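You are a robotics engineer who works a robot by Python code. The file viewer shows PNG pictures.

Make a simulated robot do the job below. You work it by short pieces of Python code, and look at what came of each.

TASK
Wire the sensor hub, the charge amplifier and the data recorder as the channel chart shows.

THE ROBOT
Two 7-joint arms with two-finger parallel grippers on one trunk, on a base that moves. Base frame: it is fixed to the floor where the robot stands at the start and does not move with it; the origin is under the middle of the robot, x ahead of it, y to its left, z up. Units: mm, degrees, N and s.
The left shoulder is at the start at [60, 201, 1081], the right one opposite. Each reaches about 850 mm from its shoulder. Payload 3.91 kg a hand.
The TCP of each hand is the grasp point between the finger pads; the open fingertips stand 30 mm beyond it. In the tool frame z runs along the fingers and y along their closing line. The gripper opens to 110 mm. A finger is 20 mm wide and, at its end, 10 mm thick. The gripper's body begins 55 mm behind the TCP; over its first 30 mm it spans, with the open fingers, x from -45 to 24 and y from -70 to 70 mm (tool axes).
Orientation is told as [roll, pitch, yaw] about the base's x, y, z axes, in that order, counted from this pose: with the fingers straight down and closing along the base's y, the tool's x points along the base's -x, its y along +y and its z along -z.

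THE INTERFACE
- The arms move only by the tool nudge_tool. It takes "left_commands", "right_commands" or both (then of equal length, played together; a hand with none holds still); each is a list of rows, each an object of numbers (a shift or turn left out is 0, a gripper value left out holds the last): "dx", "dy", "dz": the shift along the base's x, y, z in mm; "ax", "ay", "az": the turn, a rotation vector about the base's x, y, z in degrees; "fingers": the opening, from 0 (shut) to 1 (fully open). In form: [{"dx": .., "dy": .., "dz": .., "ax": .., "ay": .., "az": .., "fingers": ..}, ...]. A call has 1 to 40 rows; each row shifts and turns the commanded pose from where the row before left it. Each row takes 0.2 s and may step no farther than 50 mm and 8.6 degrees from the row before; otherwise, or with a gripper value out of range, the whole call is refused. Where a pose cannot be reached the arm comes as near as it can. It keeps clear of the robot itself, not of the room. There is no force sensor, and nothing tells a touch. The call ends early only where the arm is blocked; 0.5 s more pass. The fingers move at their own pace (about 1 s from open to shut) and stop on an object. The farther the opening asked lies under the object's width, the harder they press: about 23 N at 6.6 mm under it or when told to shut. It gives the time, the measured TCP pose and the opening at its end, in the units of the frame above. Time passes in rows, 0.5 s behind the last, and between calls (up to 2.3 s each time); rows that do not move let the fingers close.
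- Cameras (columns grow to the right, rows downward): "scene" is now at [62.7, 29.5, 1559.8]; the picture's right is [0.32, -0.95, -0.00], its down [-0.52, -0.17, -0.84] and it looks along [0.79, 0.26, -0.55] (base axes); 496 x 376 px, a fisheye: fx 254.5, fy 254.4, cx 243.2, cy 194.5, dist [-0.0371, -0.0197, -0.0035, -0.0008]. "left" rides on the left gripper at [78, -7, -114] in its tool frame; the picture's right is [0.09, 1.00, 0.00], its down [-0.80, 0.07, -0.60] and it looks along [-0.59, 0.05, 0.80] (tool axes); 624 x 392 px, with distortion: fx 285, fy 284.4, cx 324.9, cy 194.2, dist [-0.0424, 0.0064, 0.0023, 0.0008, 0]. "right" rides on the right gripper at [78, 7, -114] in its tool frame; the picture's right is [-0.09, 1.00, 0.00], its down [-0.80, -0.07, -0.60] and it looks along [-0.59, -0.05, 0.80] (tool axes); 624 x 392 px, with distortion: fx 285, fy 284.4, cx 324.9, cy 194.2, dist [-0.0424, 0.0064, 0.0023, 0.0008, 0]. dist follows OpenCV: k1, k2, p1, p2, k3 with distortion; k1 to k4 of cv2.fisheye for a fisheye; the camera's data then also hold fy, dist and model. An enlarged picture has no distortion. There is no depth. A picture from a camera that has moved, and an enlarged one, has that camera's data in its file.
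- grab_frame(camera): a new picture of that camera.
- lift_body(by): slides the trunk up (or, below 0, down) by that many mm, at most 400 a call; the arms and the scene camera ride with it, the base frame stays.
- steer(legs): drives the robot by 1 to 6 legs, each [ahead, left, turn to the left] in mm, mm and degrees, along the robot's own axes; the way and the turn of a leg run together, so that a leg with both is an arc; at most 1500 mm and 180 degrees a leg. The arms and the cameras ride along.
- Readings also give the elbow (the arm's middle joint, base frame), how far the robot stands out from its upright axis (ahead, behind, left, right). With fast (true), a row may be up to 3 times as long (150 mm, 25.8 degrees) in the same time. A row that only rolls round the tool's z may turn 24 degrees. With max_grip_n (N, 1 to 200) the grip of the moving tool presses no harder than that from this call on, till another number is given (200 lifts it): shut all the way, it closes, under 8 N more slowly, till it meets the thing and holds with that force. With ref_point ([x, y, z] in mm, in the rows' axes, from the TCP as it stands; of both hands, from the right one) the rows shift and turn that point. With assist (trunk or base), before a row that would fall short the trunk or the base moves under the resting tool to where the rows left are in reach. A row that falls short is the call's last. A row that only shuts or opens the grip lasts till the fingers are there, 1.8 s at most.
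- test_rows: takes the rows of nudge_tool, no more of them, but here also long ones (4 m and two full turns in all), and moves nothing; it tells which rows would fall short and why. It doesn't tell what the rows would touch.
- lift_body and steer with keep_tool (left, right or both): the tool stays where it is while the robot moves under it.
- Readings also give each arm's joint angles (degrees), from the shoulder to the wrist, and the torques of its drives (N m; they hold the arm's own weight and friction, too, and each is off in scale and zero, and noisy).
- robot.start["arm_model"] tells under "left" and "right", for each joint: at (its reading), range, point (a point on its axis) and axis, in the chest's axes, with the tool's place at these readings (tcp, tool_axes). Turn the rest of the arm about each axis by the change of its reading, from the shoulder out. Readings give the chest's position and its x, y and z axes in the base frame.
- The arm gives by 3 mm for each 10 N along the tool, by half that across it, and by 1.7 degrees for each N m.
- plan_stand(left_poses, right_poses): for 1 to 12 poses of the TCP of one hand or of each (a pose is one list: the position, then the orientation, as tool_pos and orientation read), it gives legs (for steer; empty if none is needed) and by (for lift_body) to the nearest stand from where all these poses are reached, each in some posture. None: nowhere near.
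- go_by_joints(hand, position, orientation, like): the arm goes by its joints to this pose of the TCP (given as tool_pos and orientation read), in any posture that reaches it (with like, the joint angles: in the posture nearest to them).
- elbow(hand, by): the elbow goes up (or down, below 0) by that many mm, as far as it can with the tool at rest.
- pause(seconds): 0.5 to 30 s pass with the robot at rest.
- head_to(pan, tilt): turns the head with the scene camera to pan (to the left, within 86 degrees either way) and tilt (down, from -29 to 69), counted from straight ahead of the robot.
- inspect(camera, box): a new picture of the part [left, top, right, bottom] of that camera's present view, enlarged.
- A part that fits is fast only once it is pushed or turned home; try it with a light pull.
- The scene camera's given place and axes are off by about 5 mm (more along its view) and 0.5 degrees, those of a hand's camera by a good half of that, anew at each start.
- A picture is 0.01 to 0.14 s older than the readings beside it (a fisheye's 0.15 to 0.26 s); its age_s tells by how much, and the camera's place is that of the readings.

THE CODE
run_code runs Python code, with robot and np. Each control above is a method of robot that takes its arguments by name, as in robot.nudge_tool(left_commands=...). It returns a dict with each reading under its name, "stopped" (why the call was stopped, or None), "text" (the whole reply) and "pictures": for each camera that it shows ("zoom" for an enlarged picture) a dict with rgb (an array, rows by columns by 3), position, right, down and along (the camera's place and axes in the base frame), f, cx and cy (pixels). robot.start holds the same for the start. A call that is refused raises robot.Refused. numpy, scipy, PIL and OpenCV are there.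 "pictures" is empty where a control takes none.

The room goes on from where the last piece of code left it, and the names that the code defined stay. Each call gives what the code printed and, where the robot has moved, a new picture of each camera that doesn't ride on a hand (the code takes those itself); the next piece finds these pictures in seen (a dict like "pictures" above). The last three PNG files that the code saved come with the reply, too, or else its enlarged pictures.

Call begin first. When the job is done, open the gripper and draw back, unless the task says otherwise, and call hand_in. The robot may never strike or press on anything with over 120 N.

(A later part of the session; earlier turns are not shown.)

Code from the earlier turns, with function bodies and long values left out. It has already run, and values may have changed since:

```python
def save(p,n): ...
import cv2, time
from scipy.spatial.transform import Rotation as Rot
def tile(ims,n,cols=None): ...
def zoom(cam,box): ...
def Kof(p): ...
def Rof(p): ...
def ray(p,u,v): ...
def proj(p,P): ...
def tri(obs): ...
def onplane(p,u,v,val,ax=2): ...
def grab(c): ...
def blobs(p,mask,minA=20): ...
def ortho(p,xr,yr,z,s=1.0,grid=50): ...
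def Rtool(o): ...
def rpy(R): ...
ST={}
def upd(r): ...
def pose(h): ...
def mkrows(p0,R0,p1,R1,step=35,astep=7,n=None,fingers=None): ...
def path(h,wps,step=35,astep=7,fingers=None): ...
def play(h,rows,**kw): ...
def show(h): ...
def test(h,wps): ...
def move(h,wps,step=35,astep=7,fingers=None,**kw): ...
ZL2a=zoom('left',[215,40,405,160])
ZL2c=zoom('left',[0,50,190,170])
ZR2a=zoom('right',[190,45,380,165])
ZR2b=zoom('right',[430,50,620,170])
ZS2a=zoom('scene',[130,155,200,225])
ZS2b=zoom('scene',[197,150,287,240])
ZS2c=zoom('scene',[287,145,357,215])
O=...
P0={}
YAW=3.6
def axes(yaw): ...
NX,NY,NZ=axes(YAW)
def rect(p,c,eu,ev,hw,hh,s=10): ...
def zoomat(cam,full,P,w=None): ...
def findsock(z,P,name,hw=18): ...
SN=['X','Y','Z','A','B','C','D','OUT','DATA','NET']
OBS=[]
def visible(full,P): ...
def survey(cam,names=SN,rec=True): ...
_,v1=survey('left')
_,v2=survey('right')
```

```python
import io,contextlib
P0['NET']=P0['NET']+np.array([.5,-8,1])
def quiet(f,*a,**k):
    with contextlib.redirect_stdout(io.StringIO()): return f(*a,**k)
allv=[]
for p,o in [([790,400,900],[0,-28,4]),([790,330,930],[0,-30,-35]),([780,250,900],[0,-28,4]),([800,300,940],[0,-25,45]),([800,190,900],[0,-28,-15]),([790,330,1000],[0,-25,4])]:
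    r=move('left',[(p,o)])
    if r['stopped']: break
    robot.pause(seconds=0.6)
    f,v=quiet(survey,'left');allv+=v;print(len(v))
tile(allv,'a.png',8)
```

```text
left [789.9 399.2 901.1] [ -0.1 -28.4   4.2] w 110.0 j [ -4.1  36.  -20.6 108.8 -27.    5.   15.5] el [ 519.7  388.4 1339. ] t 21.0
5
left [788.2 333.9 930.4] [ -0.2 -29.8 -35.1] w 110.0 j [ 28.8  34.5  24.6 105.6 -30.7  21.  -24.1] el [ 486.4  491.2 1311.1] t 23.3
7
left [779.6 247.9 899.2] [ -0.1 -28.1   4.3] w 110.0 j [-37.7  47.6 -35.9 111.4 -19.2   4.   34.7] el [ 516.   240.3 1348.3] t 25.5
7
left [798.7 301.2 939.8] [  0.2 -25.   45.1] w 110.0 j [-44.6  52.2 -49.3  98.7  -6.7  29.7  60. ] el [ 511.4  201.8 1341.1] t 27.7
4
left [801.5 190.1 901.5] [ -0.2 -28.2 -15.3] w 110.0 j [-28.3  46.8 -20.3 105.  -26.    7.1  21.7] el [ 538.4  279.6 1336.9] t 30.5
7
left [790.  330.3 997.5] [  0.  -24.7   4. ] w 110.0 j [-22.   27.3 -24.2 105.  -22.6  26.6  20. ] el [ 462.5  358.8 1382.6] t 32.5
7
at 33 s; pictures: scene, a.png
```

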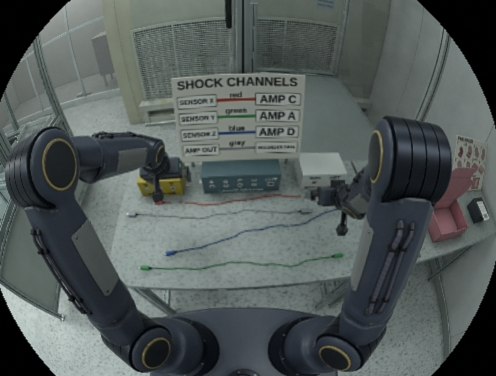

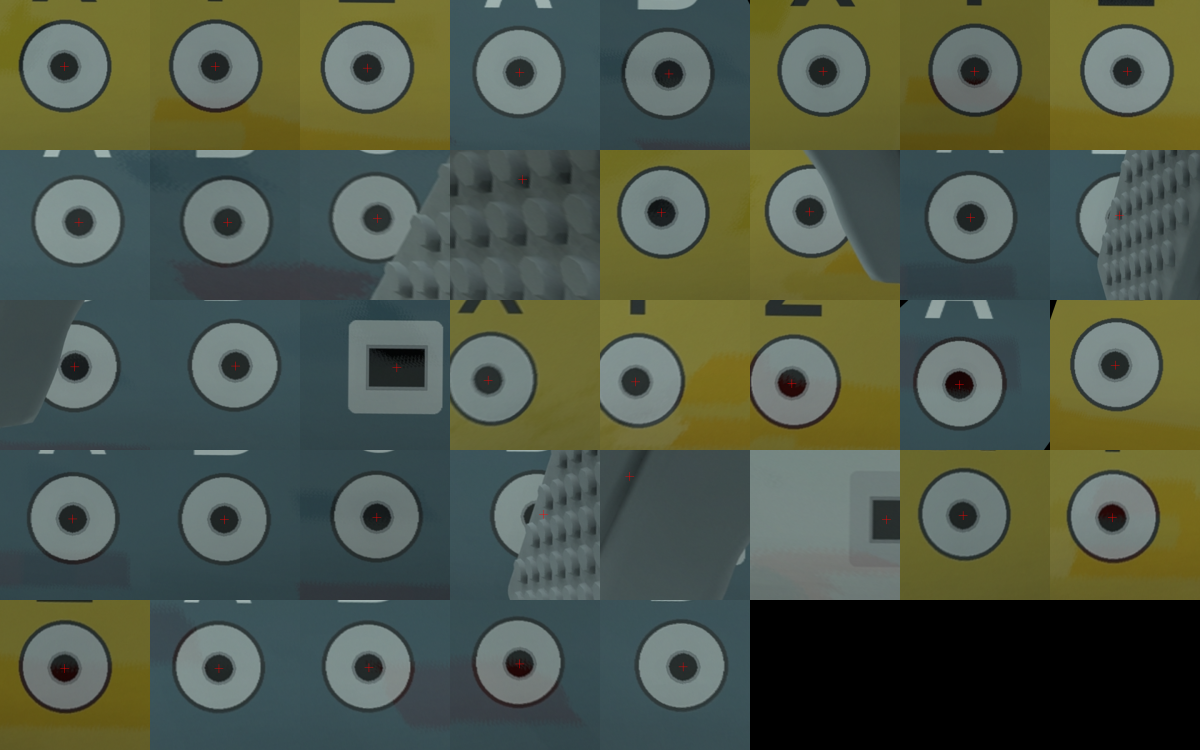

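```python
move('left',[([740,450,1000],[0,-25,4])])
allv=[]
for p,o in [([815,-150,900],[0,-28,4]),([815,-60,930],[0,-30,40]),([805,20,900],[0,-28,4]),([810,-20,940],[0,-25,-35]),([800,130,905],[0,-28,18]),([800,0,1000],[0,-25,4])]:
    r=move('right',[(p,o)])
    if r['stopped']: break
    robot.pause(seconds=0.6)
    f,v=quiet(survey,'right');allv+=v;print(len(v))
tile(allv,'a.png',8)
from scipy.optimize import least_squares
def corr(p,d):
    q=dict(p);R=Rof(p);Rn=Rot.from_rotvec(d[3:],degrees=True).as_matrix()@R
    q['position']=np.array(p['position'])+R.T@d[:3];q['right'],q['down'],q['along']=Rn;return q
def bundle(OBS,pervid=(0.6,0.12)):
    vids=sorted({o['vid'] for o in OBS})
    def unpack(x): return dict(zip(SN,x[:30].reshape(10,3))),dict(left=x[30:36],right=x[36:42]),dict(zip(vids,x[42:].reshape(-1,6)))
    def res(x):
        P,D,V=unpack(x);r=[]
        for o in OBS:
            q=corr(o['p'],D[o['cam']]+V[o['vid']]);r+=list((proj(q,P[o['k']])-o['uv'])/1.0)
        for c in D: r+=list(D[c]/[3,3,3,.3,.3,.3])
        for v in V: r+=list(V[v]/([pervid[0]]*3+[pervid[1]]*3))
        return np.array(r)
    x0=np.r_[np.concatenate([P0[k] for k in SN]),np.zeros(12+6*len(vids))]
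    s=least_squares(res,x0,loss='soft_l1');return unpack(s.x),s
(PB,DC,VV),s=bundle(OBS)
for k in SN: print(k,PB[k],'n',round(PB[k]@NX,2),'t',round(PB[k]@NY,2))
print(DC)
for v in VV: print(v,VV[v])
print(np.abs(s.fun[:2*len(OBS)]).round(1))
```

```text
left [ 739.6  451.5 1001.7] [  0.  -25.1   3.9] w 110.0 j [ -0.2  15.8 -18.5 109.7 -15.7  25.5  -5. ] el [ 413.3  420.8 1387. ] t 34.3
right [ 811.9 -150.7  899.3] [ -0.2 -28.    4. ] w 109.9 j [ -24.8   47.2  -46.3  104.9 -109.4  -17.6  104.7] el [ 549.4  -76.5 1333. ] t 35.5
4
right [816.1 -58.4 930.5] [  0.6 -29.8  39.8] w 109.9 j [ -26.    44.2  -40.6  100.7 -120.5  -32.2   87.2] el [ 534.7  -79.7 1341. ] t 38.1
6
right [806.5  21.2 900.9] [ -0.4 -28.1   4. ] w 109.9 j [ -52.3   62.   -53.6  104.  -109.9  -18.4  133.7] el [ 503.7   71.4 1312.2] t 40.4
7
right [809.5 -12.5 932.3] [  0.2 -25.5 -28.3] w 109.9 j [ -62.6  102.6 -101.    98.4  -92.1  -65.8  172.7] el [ 472.7  204.9 1111.5] t 42.8
4
right [800.3 128.5 905.6] [ -0.3 -28.   18.3] w 109.9 j [-72.   98.1 -86.5  97.4 -78.7 -59.  130.8] el [ 420.6  219.7 1146. ] t 45.7
7
right [ 797.3    0.4 1001.7] [  0.3 -24.8   3.8] w 109.9 j [-65.1  85.2 -99.4 101.9 -94.4 -67.8 134.1] el [ 461.8  181.5 1207.5] t 48.2
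7
X [867.39 462.34 843.77] n 894.71 t 406.97
Y [870.16 412.19 843.82] n 894.33 t 356.74
Z [872.86 362.04 843.89] n 893.87 t 306.52
A [880.78 216.91 844.16] n 892.66 t 161.17
B [883.6  166.93 844.22] n 892.34 t 111.12
C [886.2  117.   844.28] n 891.8 t 61.13
D [889.03  67.01 844.39] n 891.49 t 11.05
OUT [892.2    7.13 844.6 ] n 890.89 t -48.9
DATA [ 901.22 -157.19  845.03] n 889.57 t -213.47
NET [ 906.31 -237.53  845.02] n 889.61 t -293.97
{'left': array([-0.6 , -1.8 , -1.74, -0.19,  0.07,  0.33]), 'right': array([-2.08,  1.2 , -0.36, -0.03, -0.13, -0.04])}
0 [ 0.02 -0.12  0.61  0.   -0.07  0.08]
1 [-0.01  0.05 -0.79 -0.02  0.04 -0.06]
2 [-0.03 -0.23 -0.5  -0.05  0.02  0.06]
3 [-0.    0.63 -0.47  0.05  0.   -0.05]
4 [ 0.33 -0.19  0.39 -0.04  0.03  0.01]
5 [-0.41  0.15 -0.52  0.02  0.05  0.01]
6 [-0.07  0.23  0.07  0.04 -0.01  0.  ]
7 [ 0.12 -0.42  0.28 -0.05 -0.01 -0.08]
8 [-0.67  0.24  0.77  0.03 -0.06 -0.08]
9 [ 0.49 -0.72  0.76 -0.17  0.12 -0.02]
10 [-0.28 -0.06 -1.04 -0.02 -0.04  0.05]
11 [ 0.24 -0.05 -0.16  0.04  0.07  0.02]
12 [ 0.41  0.82 -0.27  0.09 -0.09  0.05]
13 [-0.34 -0.14  0.62 -0.01 -0.04  0.02]
[ 0.4  0.1  0.1  0.2  0.3  0.   0.1  0.2  0.1  0.1  0.1  0.1  0.2  0.   0.4  0.2  0.2  0.   1.   0.2  1.4  0.1  0.3  0.2  0.   0.1  0.2  0.1  0.   0.   0.1
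  0.1  0.1  0.   0.1  0.1  0.1  0.   0.2  0.   0.1  0.2  0.   0.2  0.2  0.1  0.1  0.1  0.   0.1  0.4  0.2  0.1  0.   0.3  0.2  0.2  0.2  0.   0.3  0.1  0.3
  0.1  0.1  0.1  0.1  0.2  0.2  0.1  0.1  0.2  0.2  0.2  0.   0.   0.   0.1  0.1  0.   0.1  0.3  0.3  0.   0.2  0.   0.2  0.6  0.3  0.7  0.2  5.4  2.3  1.8
  1.5 18.6 50.   1.5  0.9  0.   0.3  0.   0.   0.1  0.3  0.6  0.   0.4  0.3 73.6 27.9  0.1  0.7  0.1  0.3  0.4  0.3  0.3  0.5  0.3  0.1  0.2  0.1  0.9  0.6
  0.6  0.4  0.   0.3  0.   0.2  0.1  0.   0.2  0.1  0.4  0.5  0.2  0.5  0.6  0.4  0.5  0.1  0.1  0.1  0.6  0.1  0.2  0.5  0.6  0.6  0.   0.7]
at 49 s; pictures: scene, a.png
```

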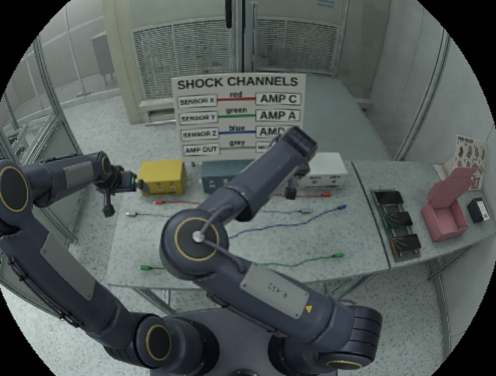

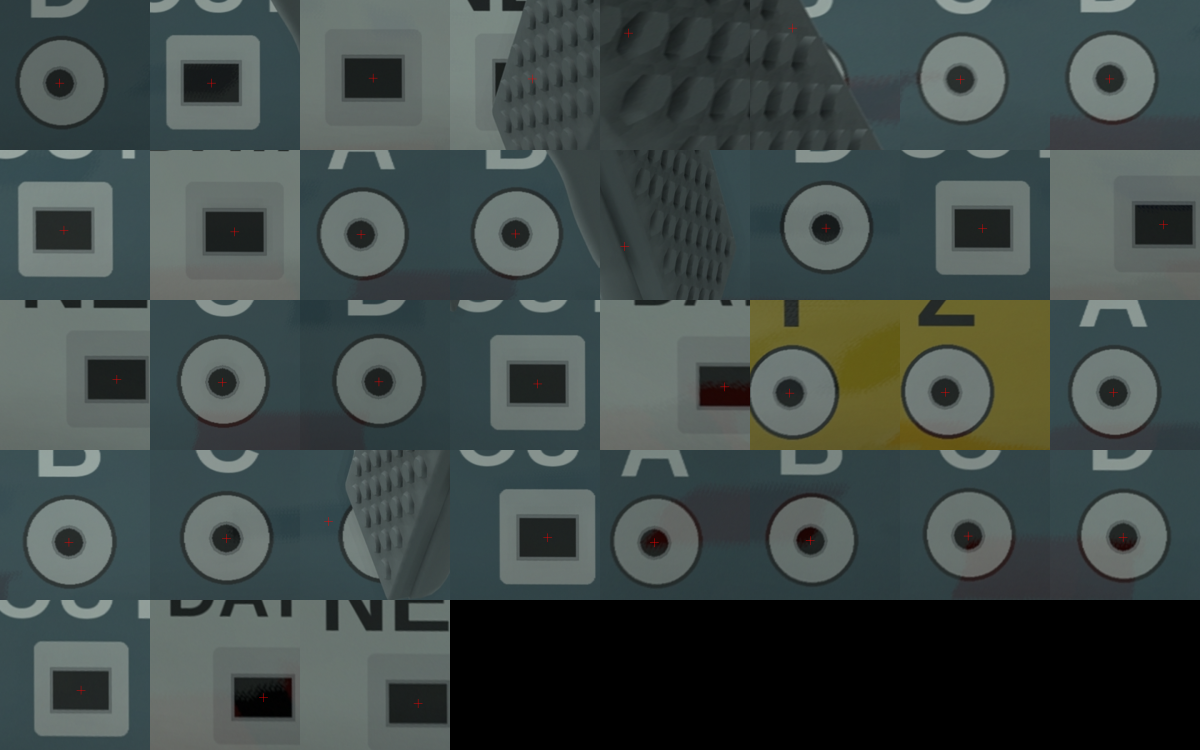

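```python
f=np.abs(s.fun[:2*len(OBS)]).reshape(-1,2).max(1)
OBS=[o for o,e in zip(OBS,f) if e<2.5]
(PB,DC,VV),s=bundle(OBS)
YAW=3.12;NX,NY,NZ=axes(YAW)
for k in SN: print(k,PB[k],'n',round(PB[k]@NX,2),'t',round(PB[k]@NY,2));P0[k]=PB[k].copy()
print(DC)
AM=robot.start['arm_model']
def fk(h,q,chest=None):
    m=AM[h];T=np.eye(4);pts=[]
    for i in range(7):
        a=np.array(m['axis'][i]);a=a/np.linalg.norm(a);p=np.array(m['point'][i])
        pts.append(T[:3,:3]@p+T[:3,3])
        R=Rot.from_rotvec(a*(q[i]-m['at'][i]),degrees=True).as_matrix();M=np.eye(4);M[:3,:3]=R;M[:3,3]=p-R@p;T=T@M
    c=np.array(ST['chest position'] if chest is None else chest);C=np.array(ST['chest axes']).T
    return c+C@(T[:3,:3]@m['tcp']+T[:3,3]),C@T[:3,:3]@np.array(m['tool_axes']).T,[c+C@p for p in pts]
for h in('left','right'):
    p,R,pts=fk(h,ST[h+'_joint angles']);print(h,p,ST[h+'_tool_pos'],rpy(R),pts[3])
def ik(h,p,o,q0=None,chest=None):
    R=Rtool(o);rg=np.array(AM[h]['range']);q0=np.array(q0 if q0 is not None else [0,30,0,100,-15,40,0],float)
    def res(q):
        a,B,_=fk(h,q,chest);return np.r_[a-p,5*Rot.from_matrix(B@R.T).as_rotvec(degrees=True),0.02*(q-q0)*[1,.2,1,.2,1,.2,.2]]
    s=least_squares(res,q0,bounds=(rg[:,0]+3,rg[:,1]-3));return s.x,np.abs(s.fun[:6]).max(),fk(h,s.x,chest)[2][3]
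for dz in (0,-100,-180):
    ch=np.array(ST['chest position'])+[0,0,dz];print('dz',dz)
    for tilt in (0,20):
        for h,p,yaw in [('left',[835,460,865],3),('left',[835,425,830],90),('left',[780,515,830],90),('left',[575,420,830],90),('right',[850,215,865],3),('right',[850,117,865],3),('right',[865,-157,865],3),('right',[870,-200,830],-90),('right',[620,-200,830],-90)]:
            q,e,el=ik(h,p,[0,-tilt,yaw],chest=ch);print(tilt,h,p,yaw,q.round(0),round(e,1),el.round(0))
```

```text
X [867.28 462.28 844.06] n 891.16 t 414.39
Y [870.04 412.1  844.14] n 891.18 t 364.14
Z [872.69 361.93 844.24] n 891.1 t 313.9
A [880.47 216.82 844.62] n 890.97 t 168.58
B [883.19 166.91 844.77] n 890.97 t 118.6
C [885.73 117.04 844.93] n 890.78 t 68.66
D [888.51  67.16 845.04] n 890.84 t 18.7
OUT [891.71   7.37 845.19] n 890.79 t -41.17
DATA [ 901.19 -157.19  845.27] n 891.3 t -206.0
NET [ 905.76 -237.09  845.47] n 891.51 t -286.04
{'left': array([-0.59, -1.6 , -2.09, -0.18,  0.09,  0.34]), 'right': array([-1.75,  1.08, -0.79,  0.04, -0.12, -0.05])}
left [ 738.92  453.71 1001.7 ] [739.2, 454.3, 1001.3] [  0.02 -25.05   3.9 ] [ 411.72  421.07 1384.13]
right [ 796.86    0.25 1001.14] [797.3, 0.4, 1001.7] [  0.37 -25.04   3.78] [ 464.7   184.01 1209.77]
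dz 0
0 left [835, 460, 865] 3 [ 11.  53.  -8.  69. -17.  54.  -4.] 0.0 [ 584.  430. 1253.]
0 left [835, 425, 830] 90 [  8.  56.  -9.  71. -17.  49.  87.] 0.0 [ 600.  413. 1240.]
0 left [780, 515, 830] 90 [ 17.  50. -11.  78. -14.  45.  75.] 0.0 [ 568.  457. 1256.]
0 left [575, 420, 830] 90 [  3.  34. -26. 129. -21.  12.  86.] 0.0 [ 508.  415. 1340.]
0 right [850, 215, 865] 3 [-28.  81.   2.  41. -21.  69.  35.] 0.0 [ 620.   35. 1180.]
0 right [850, 117, 865] 3 [-20.  70.   1.  59. -22.  60.  30.] 0.0 [ 623.  -31. 1225.]
0 right [865, -157, 865] 3 [  4.  57.  -6.  66. -18.  56.   1.] 0.0 [ 608. -174. 1246.]
0 right [870, -200, 830] -90 [  9.  61.  -7.  62. -16.  54.  88.] 0.0 [ 618. -190. 1218.]
0 right [620, -200, 830] -90 [  4.  36. -21. 122. -21.  18.  90.] 0.0 [ 523. -200. 1332.]
20 left [835, 460, 865] 3 [ 11.  45. -10.  88. -16.  23.  -4.] 0.0 [ 555.  437. 1287.]
20 left [835, 425, 830] 90 [ -5.  60. -19.  74. -32.  48. 107.] 0.0 [ 615.  346. 1243.]
20 left [780, 515, 830] 90 [  2.  53. -25.  85. -32.  37.  99.] 0.0 [ 592.  387. 1265.]
20 left [575, 420, 830] 90 [-31.  53. -52. 133. -16.   4. 101.] 0.0 [ 554.  247. 1317.]
20 right [850, 215, 865] 3 [-35.  72.  -7.  65. -32.  40.  51.] 0.0 [ 589.   44. 1238.]
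20 right [850, 117, 865] 3 [-29.  63. -10.  79. -32.  31.  45.] 0.0 [ 589.  -10. 1272.]
20 right [865, -157, 865] 3 [  2.  49. -10.  86. -20.  24.   3.] 0.0 [ 580. -179. 1283.]
20 right [870, -200, 830] -90 [ -3.  64. -18.  65. -31.  53. 105.] 0.0 [ 630. -126. 1221.]
20 right [620, -200, 830] -90 [-28.  52. -46. 125. -27.  12. 112.] 0.0 [ 560.  -49. 1318.]
dz -100
0 left [835, 460, 865] 3 [  8.  44.  -6.  67. -17.  66.  -4.] 0.0 [ 552.  426. 1196.]
0 left [835, 425, 830] 90 [  6.  46.  -7.  71. -17.  60.  88.] 0.0 [ 564.  413. 1189.]
0 left [780, 515, 830] 90 [ 14.  39. -10.  78. -15.  57.  75.] 0.0 [ 528.  449. 1206.]
0 left [575, 420, 830] 90 [  7.  12. -12. 129. -29.  36.  93.] 0.0 [ 390.  431. 1286.]
0 right [850, 215, 865] 3 [-30.  74.   3.  37. -20.  80.  34.] 0.0 [ 605.   29. 1122.]
0 right [850, 117, 865] 3 [-22.  62.   3.  56. -22.  72.  30.] 0.0 [ 600.  -43. 1168.]
0 right [865, -157, 865] 3 [  1.  48.  -4.  64. -19.  68.   1.] 0.0 [ 577. -175. 1189.]
0 right [870, -200, 830] -90 [  6.  51.  -6.  62. -17.  65.  88.] 0.0 [ 588. -190. 1168.]
0 right [620, -200, 830] -90 [  6.  17. -11. 121. -26.  39.  94.] 0.0 [ 426. -213. 1279.]
20 left [835, 460, 865] 3 [  9.  34.  -8.  86. -17.  36.  -3.] 0.0 [ 508.  433. 1232.]
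20 left [835, 425, 830] 90 [ -6.  49. -15.  75. -34.  59. 104.] 0.0 [ 575.  362. 1195.]
20 left [780, 515, 830] 90 [  1.  40. -19.  85. -35.  51.  96.] 0.0 [ 541.  403. 1218.]
20 left [575, 420, 830] 90 [ -3.  17.  -9. 133. -60.  44. 134.] 0.0 [ 418.  416. 1284.]
20 right [850, 215, 865] 3 [-35.  63.  -2.  63. -32.  52.  48.] 0.0 [ 570.   18. 1183.]
20 right [850, 117, 865] 3 [-28.  53.  -4.  78. -33.  44.  43.] 0.0 [ 562.  -45. 1215.]
20 right [865, -157, 865] 3 [  1.  38.  -6.  85. -21.  37.   3.] 0.0 [ 535. -186. 1228.]
20 right [870, -200, 830] -90 [ -5.  54. -14.  65. -32.  63. 102.] 0.0 [ 597. -138. 1174.]
20 right [620, -200, 830] -90 [ -5.  22. -11. 125. -55.  45. 130.] 0.0 [ 451. -189. 1278.]
dz -180
0 left [835, 460, 865] 3 [  6.  39.  -5.  60. -17.  78.  -4.] 0.0 [ 533.  422. 1137.]
0 left [835, 425, 830] 90 [  4.  40.  -5.  67. -18.  71.  87.] 0.0 [ 540.  412. 1135.]
0 left [780, 515, 830] 90 [ 12.  33.  -9.  74. -15.  68.  76.] 0.0 [ 500.  443. 1152.]
0 left [575, 420, 830] 90 [  6.  -0.  -6. 124. -24.  55.  91.] 0.0 [ 321.  425. 1216.]
0 right [850, 215, 865] 3 [-33.  72.   3.  26. -19.  93.  32.] 0.0 [ 595.   36. 1054.]
0 right [850, 117, 865] 3 [-24.  58.   4.  49. -21.  83.  28.] 0.0 [ 586.  -44. 1108.]
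0 right [865, -157, 865] 3 [ -1.  44.  -2.  57. -19.  79.   0.] 0.0 [ 559. -173. 1129.]
0 right [870, -200, 830] -90 [  4.  46.  -5.  57. -17.  75.  88.] 0.0 [ 568. -187. 1114.]
0 right [620, -200, 830] -90 [  5.   7.  -6. 117. -23.  55.  93.] 0.0 [ 364. -212. 1213.]
20 left [835, 460, 865] 3 [  6.  28.  -6.  81. -17.  48.  -3.] 0.0 [ 477.  429. 1174.]
20 left [835, 425, 830] 90 [ -7.  42. -11.  71. -35.  70. 101.] 0.0 [ 547.  371. 1142.]
20 left [780, 515, 830] 90 [  1.  33. -14.  81. -36.  62.  93.] 0.0 [ 504.  410. 1164.]
20 left [575, 420, 830] 90 [ -2.   3.  -0. 128. -48.  60. 120.] 0.0 [ 341.  424. 1215.]
20 right [850, 215, 865] 3 [-36.  58.   1.  57. -31.  63.  44.] 0.0 [ 556.    5. 1125.]
20 right [850, 117, 865] 3 [-28.  47.   1.  72. -32.  56.  40.] 0.0 [ 542.  -63. 1156.]
20 right [865, -157, 865] 3 [ -1.  32.  -4.  79. -21.  49.   3.] 0.0 [ 505. -188. 1169.]
20 right [870, -200, 830] -90 [ -6.  48. -12.  61. -33.  74.  99.] 0.0 [ 574. -144. 1121.]
20 right [620, -200, 830] -90 [ -3.  10.  -2. 121. -47.  61. 120.] 0.0 [ 384. -204. 1213.]
at 49 s; pictures: none, as the robot has not moved
```

```python
move('left',[([690,470,1110],[0,-10,3])])
test('right',[([720,-150,1110],[0,-10,3])])
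move('right',[([720,-150,1110],[0,-10,3])])
q,e,el=ik('right',[700,-220,1110],[0,-10,3]);print(q,el)
r=upd(robot.go_by_joints(hand='right',position=[700,-220,1110],orientation=[0,-10,3],like=[float(x) for x in q]));show('right')
```

```text
left [ 692.9  466.6 1111.5] [  0.3 -10.2   2.9] w 110.0 j [ -4.6   6.2 -16.8  95.7 -17.9  64.6  -5.4] el [ 357.7  418.4 1398.3] t 50.1
every row is in reach
right [ 721.7 -151.7 1110. ] [  0.  -10.    3.4] w 109.9 j [ -54.5   67.4 -115.2   96.8 -120.7  -88.7  122.3] el [ 501.5   96.  1292.5] t 51.8
[  3.57   6.69  -3.86  97.26 -19.22  64.35  -5.13] [ 364.27 -212.4  1396.19]
right [ 700.1 -219.4 1111. ] [ 0.1 -9.9  2.8] w 109.9 j [  2.8   6.7  -4.6  97.  -19.   64.9  -5.1] el [ 363.3 -214.2 1398.5] t 56.2
at 56 s; pictures: scene
```

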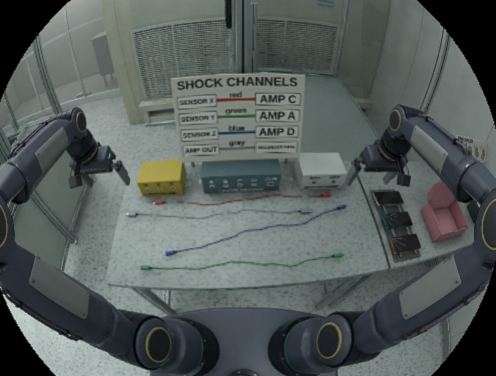

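```python
r=upd(robot.lift_body(by=-110));print(r['text'])
move('left',[([730,300,960],[0,0,90])],fingers=0.3)
test('right',[([720,-50,990],[0,-62,90])])
move('right',[([700,-200,1000],[0,-10,90]),([720,-50,990],[0,-62,90])])
def cam(p,h): return corr(p,DC[h]) if h in DC else p
R3=grab('right');save(R3,'a.png')
z=zoomat('right',R3,pose('left')[0]+[0,0,30],w=200);save(z,'b.png')
```

```text
time_s: 58.1
left_tool_pos: [692.2, 465.8, 1001.4]
left_orientation: [0.4, -10.1, 3.0]
left_width: 110.0
left_joint angles: [-4.6, 6.4, -17.1, 95.9, -17.8, 64.1, -5.5]
left_joint torques: [-2.5, -6.02, 1.46, -5.68, 0.1, -0.27, -0.03]
left_elbow: [356.5, 420.5, 1290.6]
right_tool_pos: [699.9, -220.8, 1000.2]
right_orientation: [0.1, -9.8, 2.9]
right_width: 109.9
right_joint angles: [3.4, 6.7, -4.0, 97.0, -19.2, 64.7, -5.1]
right_joint torques: [-2.59, -7.66, 1.76, -6.04, 0.06, -0.28, -0.01]
right_elbow: [364.0, -215.1, 1283.3]
trunk travel left (down, up): [-415.0, 175.0]
robot x, y, heading: [258.3, 104.4, 0.6]
stands out: [472.0, 287.0, 428.0, 399.0]
chest position: [262.5, 105.3, 971.9]
chest axes: [[1.0, 0.0068, -0.0013], [-0.0068, 1.0, 0.0], [0.0013, 0.0, 1.0]]
head pan, tilt: [-0.1, 52.0]
left [732.7 300.6 960.3] [ 0.   0.  90.1] w 33.3 j [-25.2  24.2 -20.   91.7 -12.7  68.1 101.4] el [ 447.9  355.6 1279.7] t 61.2
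every row is in reach
right [718.4 -45.9 992.7] [ -0.5 -62.   90.3] w 109.9 j [  22.2   23.1   12.9   97.3   38.5   72.4 -115.9] el [ 448.5 -249.9 1247.5] t 66.6
at 67 s; pictures: scene, a.png, b.png
```

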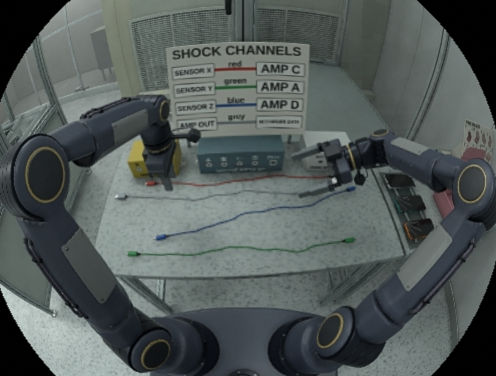

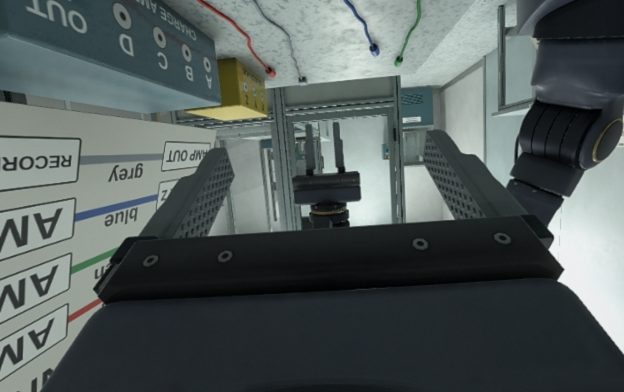

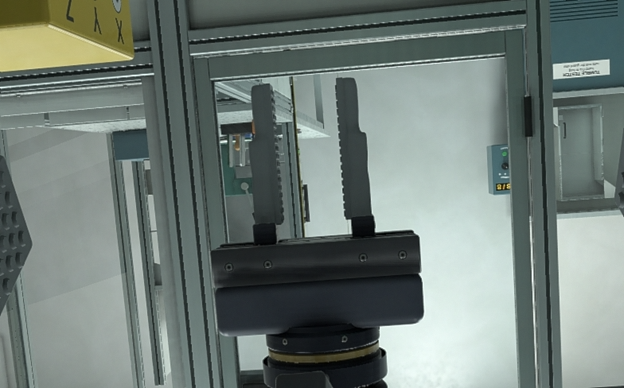

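```python
def gridimg(im,hw,hh,s,step=10,u0=0,v0=0):
    o=im.copy()
    for a in np.arange(-int(hw/step)*step,hw,step):
        u=int((a+hw)*s);cv2.line(o,(u,0),(u,8),(255,255,0));cv2.putText(o,str(int(a+u0)),(u-10,20),0,0.35,(255,255,0))
    for a in np.arange(-int(hh/step)*step,hh,step):
        v=int((a+hh)*s);cv2.line(o,(0,v),(8,v),(255,255,0));cv2.putText(o,str(int(a+v0)),(10,v+4),0,0.35,(255,255,0))
    return o
upd(robot.pause(seconds=0.5))
p,R=pose('left')
z=zoomat('right',R3,p+[0,0,25],w=150)
im,_=rect(cam(z,'right'),p-20*R[:,2]+10*R[:,0],R[:,1],R[:,2],70,60,5);a=gridimg(im,70,60,5,v0=-20)
move('left',[([730,300,960],[0,0,0])])
upd(robot.pause(seconds=0.5));R3=grab('right')
p,R=pose('left');z=zoomat('right',R3,p+[-20,0,45],w=200)
im,_=rect(cam(z,'right'),p-50*R[:,2]-25*R[:,1]+20*R[:,0],R[:,0],R[:,2],100,90,4);b=gridimg(im,100,90,4,u0=20,v0=-50)
save(a,'a.png');save(b,'b.png')
```

```text
left [726.1 298.2 959.6] [0.  0.3 0.1] w 33.3 j [-13.5  22.7  -3.7  92.7 -19.6  69.6  17.4] el [ 444.3  386.2 1272.5] t 70.7
at 71 s; pictures: scene, a.png, b.png
```

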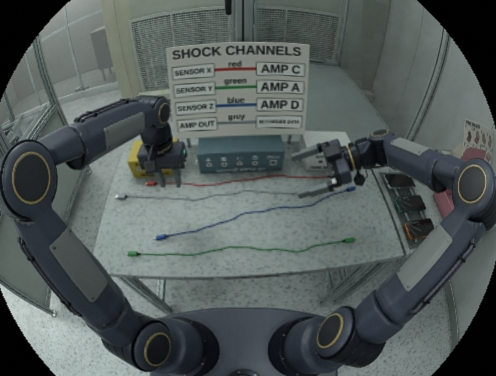

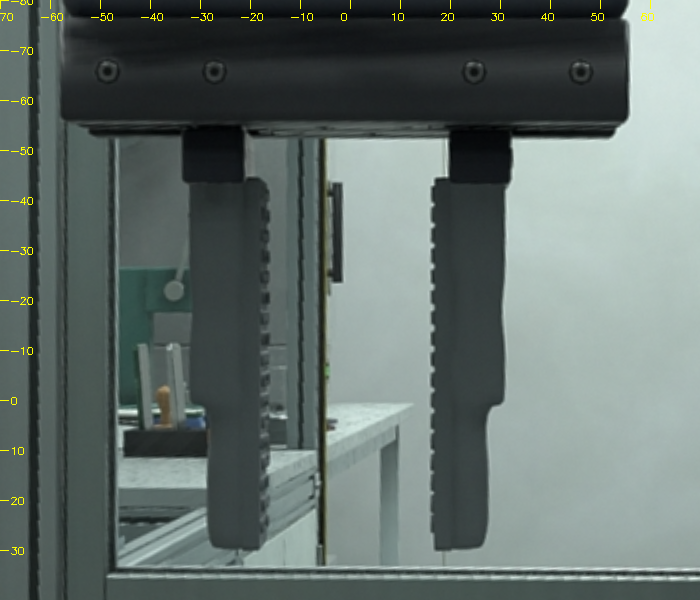

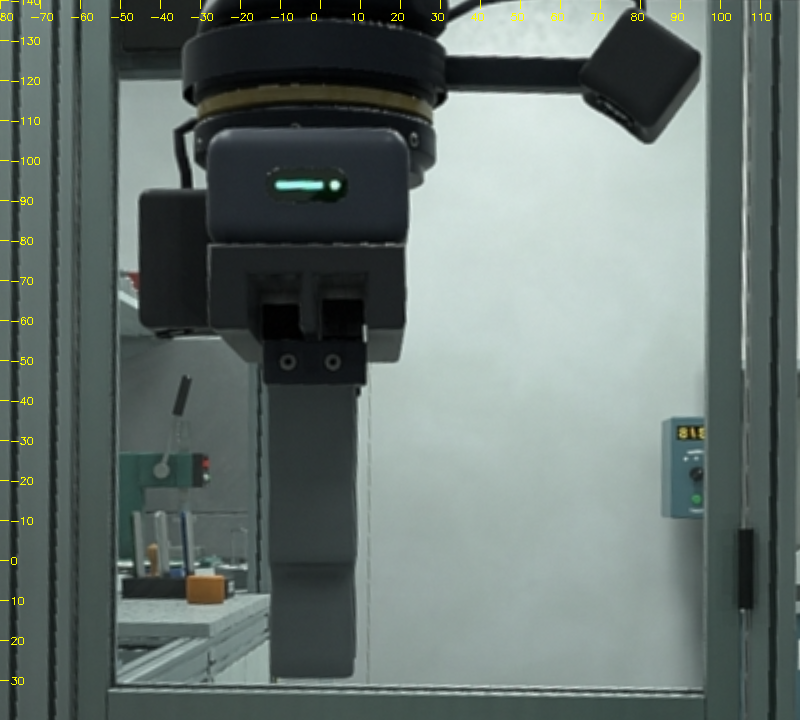

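```python
def goto(h,p,o,tol=0.4,atol=0.3,it=3,step=35,astep=7,fingers=None,verbose=True):
    r=play(h,path(h,[(p,o)],step,astep,fingers))
    R1=o if np.ndim(o)==2 else Rtool(o)
    for i in range(it):
        if r.get('stopped'): break
        a,R=pose(h)
        if np.linalg.norm(a-p)<tol and Rot.from_matrix(R1@R.T).magnitude()<np.radians(atol): break
        if np.linalg.norm(a-p)>12: print('far off');break
        r=play(h,path(h,[(p,o)])+[{}])
    if verbose: show(h)
    return r
print(onplane(cam(ZL2a,'left'),412,73,807),onplane(cam(ZL2a,'left'),315,66,807))
move('right',[([700,-120,990],[0,-55,85])])
goto('left',[790,420,930],[0,0,93],fingers=0.6)
La=grab('left');Za=zoomat('left',La,[835,425,807],w=160)
goto('left',[780,500,900],[0,0,93])
Lb=grab('left');Zb=zoomat('left',Lb,[835,425,807],w=160)
tile([La,Za,Lb,Zb],'a.png',2)
```

```text
[831.75 434.19 807.  ] [834.34 404.61 807.  ]
right [ 702.7 -121.1  990.9] [ -0.4 -55.2  85.1] w 109.9 j [  27.5   17.4    8.5   96.9   33.1   76.2 -115.9] el [ 414.1 -250.7 1258.5] t 72.2
left [789.  419.9 930.3] [-0.2  0.4 93.1] w 66.6 j [ -9.5  32.5 -24.1  77.5  -7.1  68.4  84.3] el [ 498.4  378.4 1249.2] t 77.4
left [780.2 498.3 900.3] [-0.1 -0.2 93.2] w 66.6 j [  0.5  34.1 -24.9  75.7  -5.6  65.5  74.3] el [ 509.6  408.2 1232.7] t 80.0
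at 80 s; pictures: scene, a.png
```

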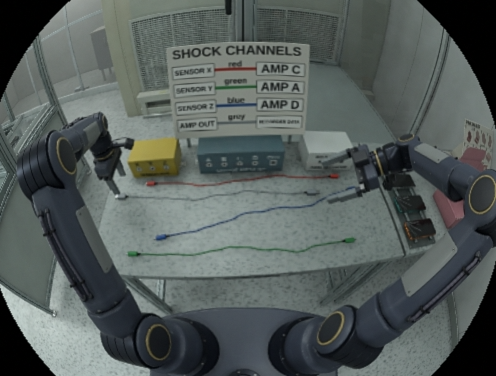

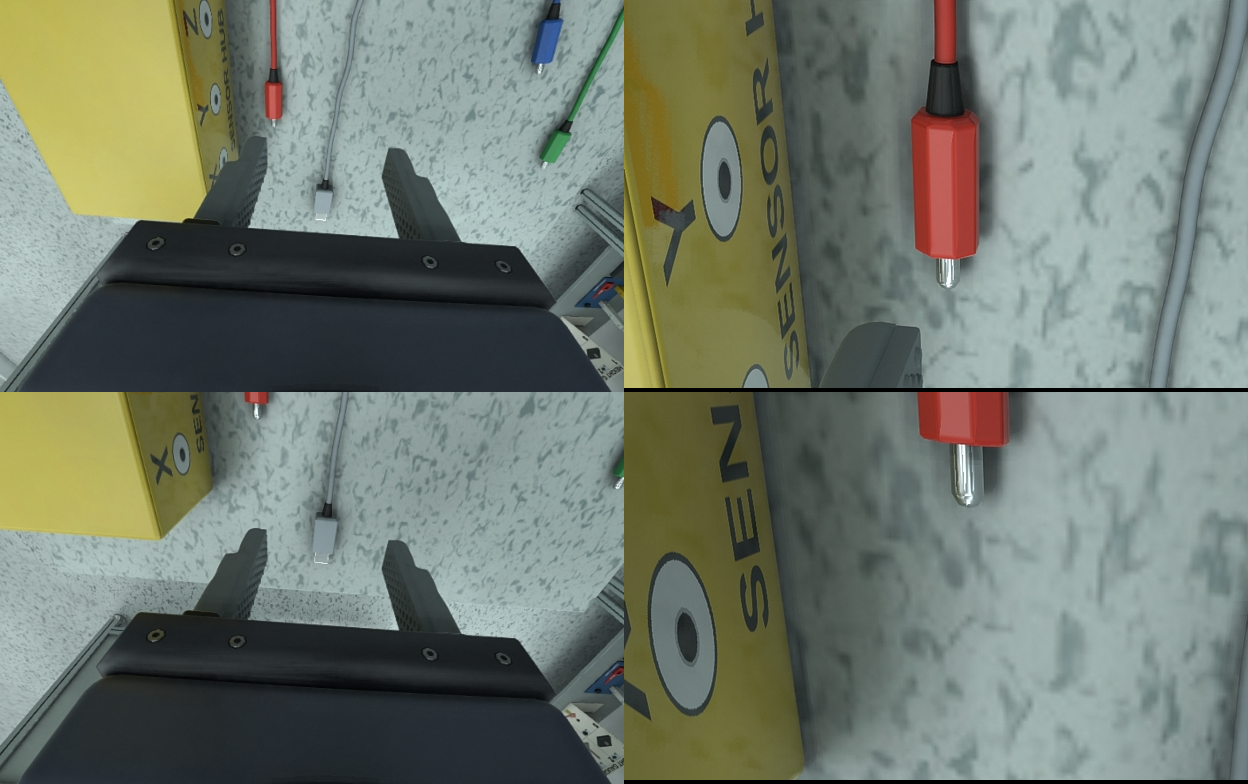

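```python
def sweep(pa,pb,c,zs,hw=25):
    out=[]
    for z in zs:
        a,_=rect(pa,np.array([c[0],c[1],z]),-NY,-NX,hw,hw,2);b,_=rect(pb,np.array([c[0],c[1],z]),-NY,-NX,hw,hw,2)
        hp=lambda i:(lambda g:g-cv2.GaussianBlur(g,(0,0),8))(i.mean(2).astype(np.float32))
        out.append(np.corrcoef(hp(a).ravel(),hp(b).ravel())[0,1])
    out=np.array(out);return zs[out.argmax()],out.max()
zs=np.arange(790,810,.25)
for c in([740,460],[700,470],[735,490]): print(c,sweep(cam(La,'left'),cam(Lb,'left'),c,zs))
print('tip',tri([(cam(Za,'left'),324,288),(cam(Zb,'left'),342,114)]))
im,_=rect(cam(Za,'left'),np.array([833,420,808.]),-NY,-NX,40,20,12);save(gridimg(im,40,20,12,5),'a.png')
print(pose('left')[0])
for d in (0.5,0.5,0.5,0.5,-0.5,-0.5,-0.5,-0.5,-.5,-.5):
    upd(robot.nudge_tool(left_commands=[dict(dy=d),{}]));print(d,pose('left')[0],ST['left_orientation'])
```

```text
[740, 460] (np.float64(804.5), np.float64(0.2387625096017623))
[700, 470] (np.float64(805.0), np.float64(0.1886026658974713))
[735, 490] (np.float64(803.5), np.float64(0.20662606939435346))
tip (array([833.07, 441.82, 809.92]), array([0.75, 0.75]))
[780.2 498.3 900.3]
0.5 [780.2 498.4 900.2] [-0.1, -0.2, 93.2]
0.5 [779.6 499.3 900.4] [-0.1, -0.2, 93.2]
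0.5 [780.4 500.3 898.3] [-0.1, -0.2, 93.2]
0.5 [780.4 500.2 898.3] [-0.1, -0.2, 93.2]
-0.5 [780.3 500.2 898.7] [-0.1, -0.2, 93.2]
-0.5 [779.7 499.8 900. ] [-0.1, -0.2, 93.2]
-0.5 [779.4 499.4 899.5] [-0.1, -0.2, 93.2]
-0.5 [779.3 499.4 899.5] [-0.1, -0.2, 93.2]
-0.5 [779.3 499.4 899.5] [-0.1, -0.2, 93.2]
-0.5 [778.4 498.1 898.7] [-0.1, -0.2, 93.2]
at 85 s; pictures: scene, a.png
```

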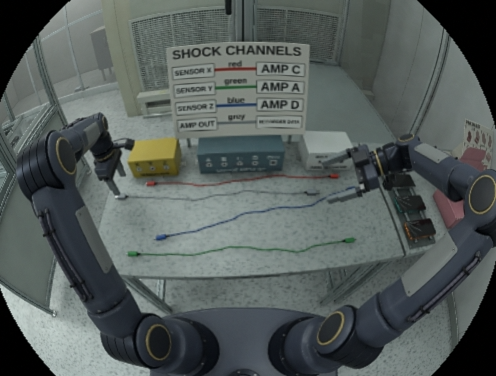

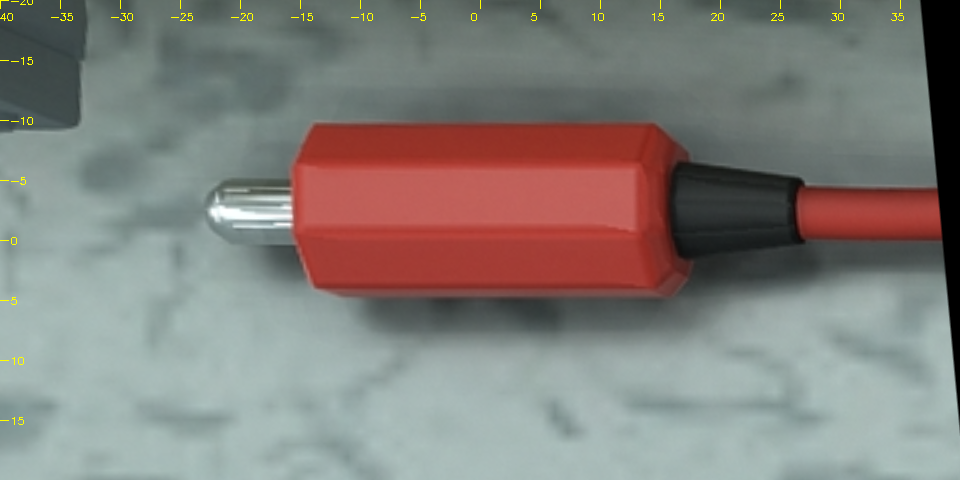

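```python
def gray(p): return cv2.cvtColor(p['rgb'],cv2.COLOR_RGB2GRAY)
ref=cam(grab('left'),'left');g0=gray(ref)
m=np.zeros_like(g0);m[8:130,275:590]=255;m[:,310:360]=0;m[40:130,560:]=0
pts=cv2.goodFeaturesToTrack(g0,150,0.01,8,mask=m)
P3=np.array([onplane(ref,u,v,803) for u,v in pts[:,0]])
p0,R0=pose('left')
def track():
    g=gray(grab('left'));q,st,_=cv2.calcOpticalFlowPyrLK(g0,g,pts,None,winSize=(21,21));ok=st[:,0]==1
    def res(d):
        c=dict(ref);Rd=Rot.from_rotvec(d[3:],degrees=True).as_matrix();c['position']=p0+d[:3]+Rd@(ref['position']-p0)
        c['right'],c['down'],c['along']=Rof(ref)@Rd.T
        return (proj(c,P3[ok])-q[ok,0]).ravel()
    s=least_squares(res,np.zeros(6),loss='soft_l1',f_scale=0.2);return s.x
cum=np.zeros(3)
for d in [(0,.5,0)]*4+[(.5,0,0)]*4+[(0,0,.5)]*4+[(0,0,-.5)]*4+[(0,0,0)]*2:
    upd(robot.nudge_tool(left_commands=[dict(dx=d[0],dy=d[1],dz=d[2]),{},{}]));cum+=d
    print(cum,'read',pose('left')[0]-p0,'seen',track())
```

```text
[0.  0.5 0. ] read [0.  0.1 0. ] seen [-0.1   0.16 -0.11 -0.05  0.    0.01]
[0. 1. 0.] read [0.  0.1 0. ] seen [-0.1   0.15 -0.18 -0.05  0.    0.01]
[0.  1.5 0. ] read [-0.5  0.6 -0.7] seen [-0.17  1.19 -0.94 -0.09 -0.01  0.01]
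[0. 2. 0.] read [ 0.3  2.3 -0.6] seen [-0.51  2.79 -1.15 -0.43 -0.05  0.06]
[0.5 2.  0. ] read [3.1 1.1 1. ] seen [ 0.81  1.81 -0.1   0.09  0.06 -0.02]
[1. 2. 0.] read [2.9 2.  0. ] seen [ 0.82  4.05 -1.5  -1.21 -0.27  0.08]
[1.5 2.  0. ] read [2.9 2.  0. ] seen [ 1.49  2.08 -0.13 -0.07 -0.    0.01]
[2. 2. 0.] read [ 3.9  1.8 -0.1] seen [ 2.85  2.67 -1.11 -0.32  0.01  0.09]
[2.  2.  0.5] read [2.7 2.6 0.9] seen [ 3.1   2.04  0.9   0.02  0.02 -0.01]
[2. 2. 1.] read [2.6 2.6 0.8] seen [ 2.99  2.07  0.78 -0.02  0.02 -0.  ]
[2.  2.  1.5] read [2.4 2.4 1.6] seen [ 2.15  2.06  0.97 -0.07 -0.01  0.01]
[2. 2. 2.] read [2.4 2.3 2. ] seen [ 2.15  1.96  1.27 -0.04  0.03  0.01]
[2.  2.  1.5] read [2.3 2.3 2.1] seen [ 2.14  1.89  1.62 -0.02  0.02 -0.  ]
[2. 2. 1.] read [2.3 2.3 2.1] seen [ 2.15  1.87  1.6  -0.01  0.03 -0.  ]
[2.  2.  0.5] read [2.4 1.  0.2] seen [ 1.37  1.74  0.32 -0.03  0.02 -0.  ]
[2. 2. 0.] read [ 2.7  1.4 -0.9] seen [-0.1   5.44 -2.01 -1.69 -0.63  0.08]
[2. 2. 0.] read [ 2.6  1.4 -0.9] seen [ 1.16  2.76 -0.64 -0.07  0.01  0.02]
[2. 2. 0.] read [ 2.6  1.4 -0.8] seen [ 1.1   2.81 -0.69 -0.1  -0.    0.02]
at 98 s; pictures: scene
```

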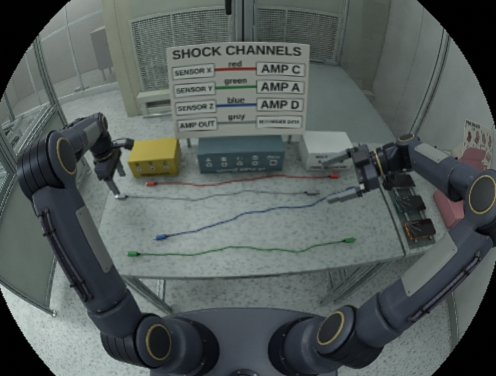

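```python
a,_=rect(cam(ZL2a,'left'),P0['Y'],-NY,-NZ,40,55,6);b,_=rect(cam(ZR2a,'right'),P0['DATA'],-NY,-NZ,40,55,6);c,_=rect(cam(ZR2b,'right'),P0['D'],-NY,-NZ,40,55,6)
tile([gridimg(i,40,55,6,5) for i in (a,b,c)],'a.png')
# table height by free-pose two-view fit
for dx in (-1,0,1,2):
  for dy in (0,):
    q=dict(cam(Lb,'left'));q['position']=q['position']+[dx,dy,0]
    print(dx,[sweep(cam(La,'left'),q,c,zs) for c in([740,460],[735,490])])
```

```text
-1 [(np.float64(805.5), np.float64(0.10024566534455949)), (np.float64(807.75), np.float64(0.05689745426749595))]
0 [(np.float64(804.5), np.float64(0.2387625096017623)), (np.float64(803.5), np.float64(0.20662606939435346))]
1 [(np.float64(804.0), np.float64(0.44389956124696944)), (np.float64(803.0), np.float64(0.355102640160537))]
2 [(np.float64(804.0), np.float64(0.4571197845444566)), (np.float64(803.0), np.float64(0.3330647899620119))]
at 98 s; pictures: a.png
```

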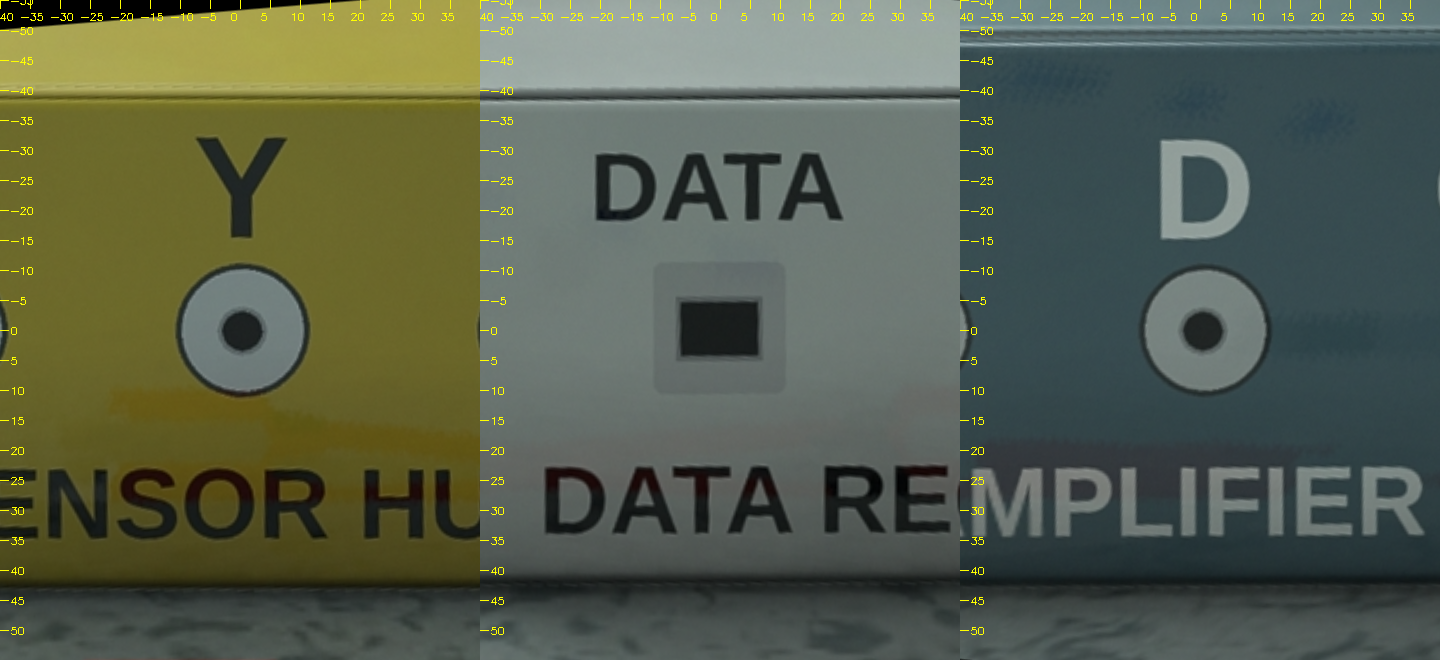

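```python
TZ=801.
def rel(h,d=(0,0,0),rv=(0,0,0),n=None,fingers=None,tail=1,step=10,**kw):
    d=np.array(d,float);rv=np.array(rv,float)
    n=n or max(1,int(np.ceil(np.linalg.norm(d)/step)),int(np.ceil(np.linalg.norm(rv)/5)))
    row=dict(zip(('dx','dy','dz','ax','ay','az'),[float(x) for x in np.r_[d,rv]/n]))
    if fingers is not None: row['fingers']=float(fingers)
    return play(h,[dict(row) for _ in range(n)]+[{}]*tail,**kw)
Rg=Rtool([-4,0,93.1]);G=np.array([835,416,803.5])
goto('left',G-30*Rg[:,2]-45*Rg[:,2],Rg,fingers=0.26,tol=1.5,it=1)
test('right',[([770,170,890],[0,-55,82])])
goto('right',[770,170,890],[0,-55,82],it=0)
L=grab('left');Z=zoomat('left',L,G,w=160);R_=grab('right');Zr=zoomat('right',R_,G+[10,0,40],w=160)
tile([L,Z,R_,Zr],'a.png',2)
```

```text
left [830.5 414.9 877.1] [-4.2 -0.1 93.3] w 28.4 j [ -7.1  40.5 -23.7  74.8  -4.7  59.   84. ] el [ 537.8  372.7 1220.4] t 99.1
every row is in reach
right [768.9 166.5 890.4] [  0.8 -55.2  81.4] w 109.9 j [  -1.3   45.1   17.1   96.5   41.4   31.4 -105.2] el [ 562.7 -173.1 1195.8] t 102.0
at 102 s; pictures: scene, a.png
```

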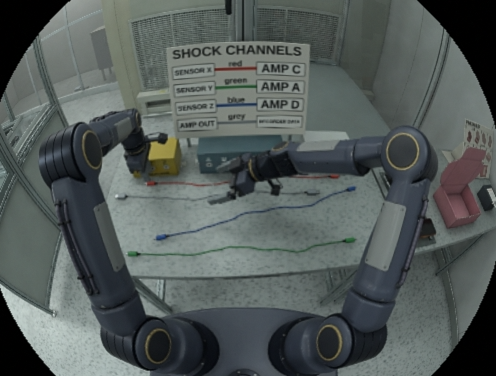

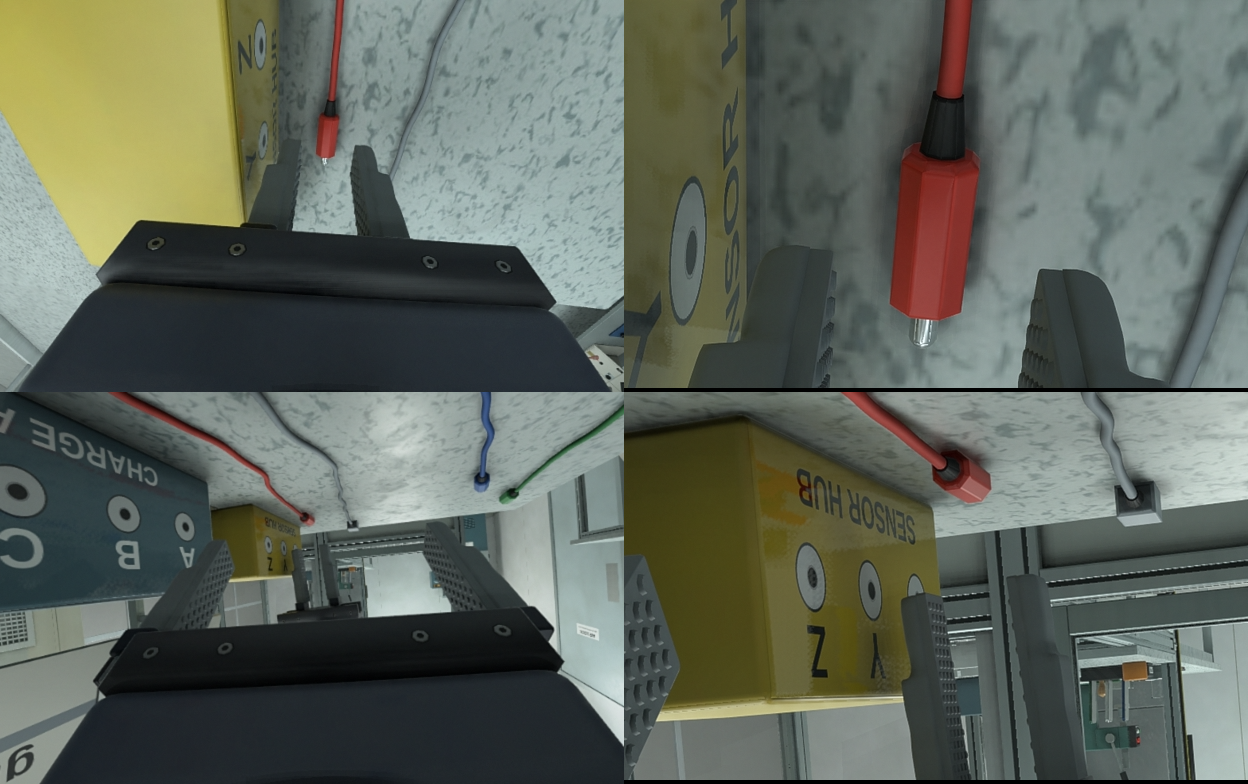

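```python
Zr=zoomat('right',R_,G+[0,0,25],w=104)
im,_=rect(cam(Zr,'right'),np.array([835.6,403,830]),NX,-NZ,40,40,10);a=gridimg(im,40,40,10,5)
im,_=rect(cam(Z,'left'),np.array([835,416,808.]),-NY,-NX,40,20,10);b=gridimg(im,40,20,10,5)
save(a,'a.png');save(b,'b.png')
print('tip',tri([(cam(Za,'left'),324,288),(cam(Zb,'left'),342,114),(cam(Z,'left'),298,347)]))
```

```text
tip (array([833.83, 442.48, 807.76]), array([0.52, 1.18, 0.8 ]))
at 102 s; pictures: a.png, b.png
```

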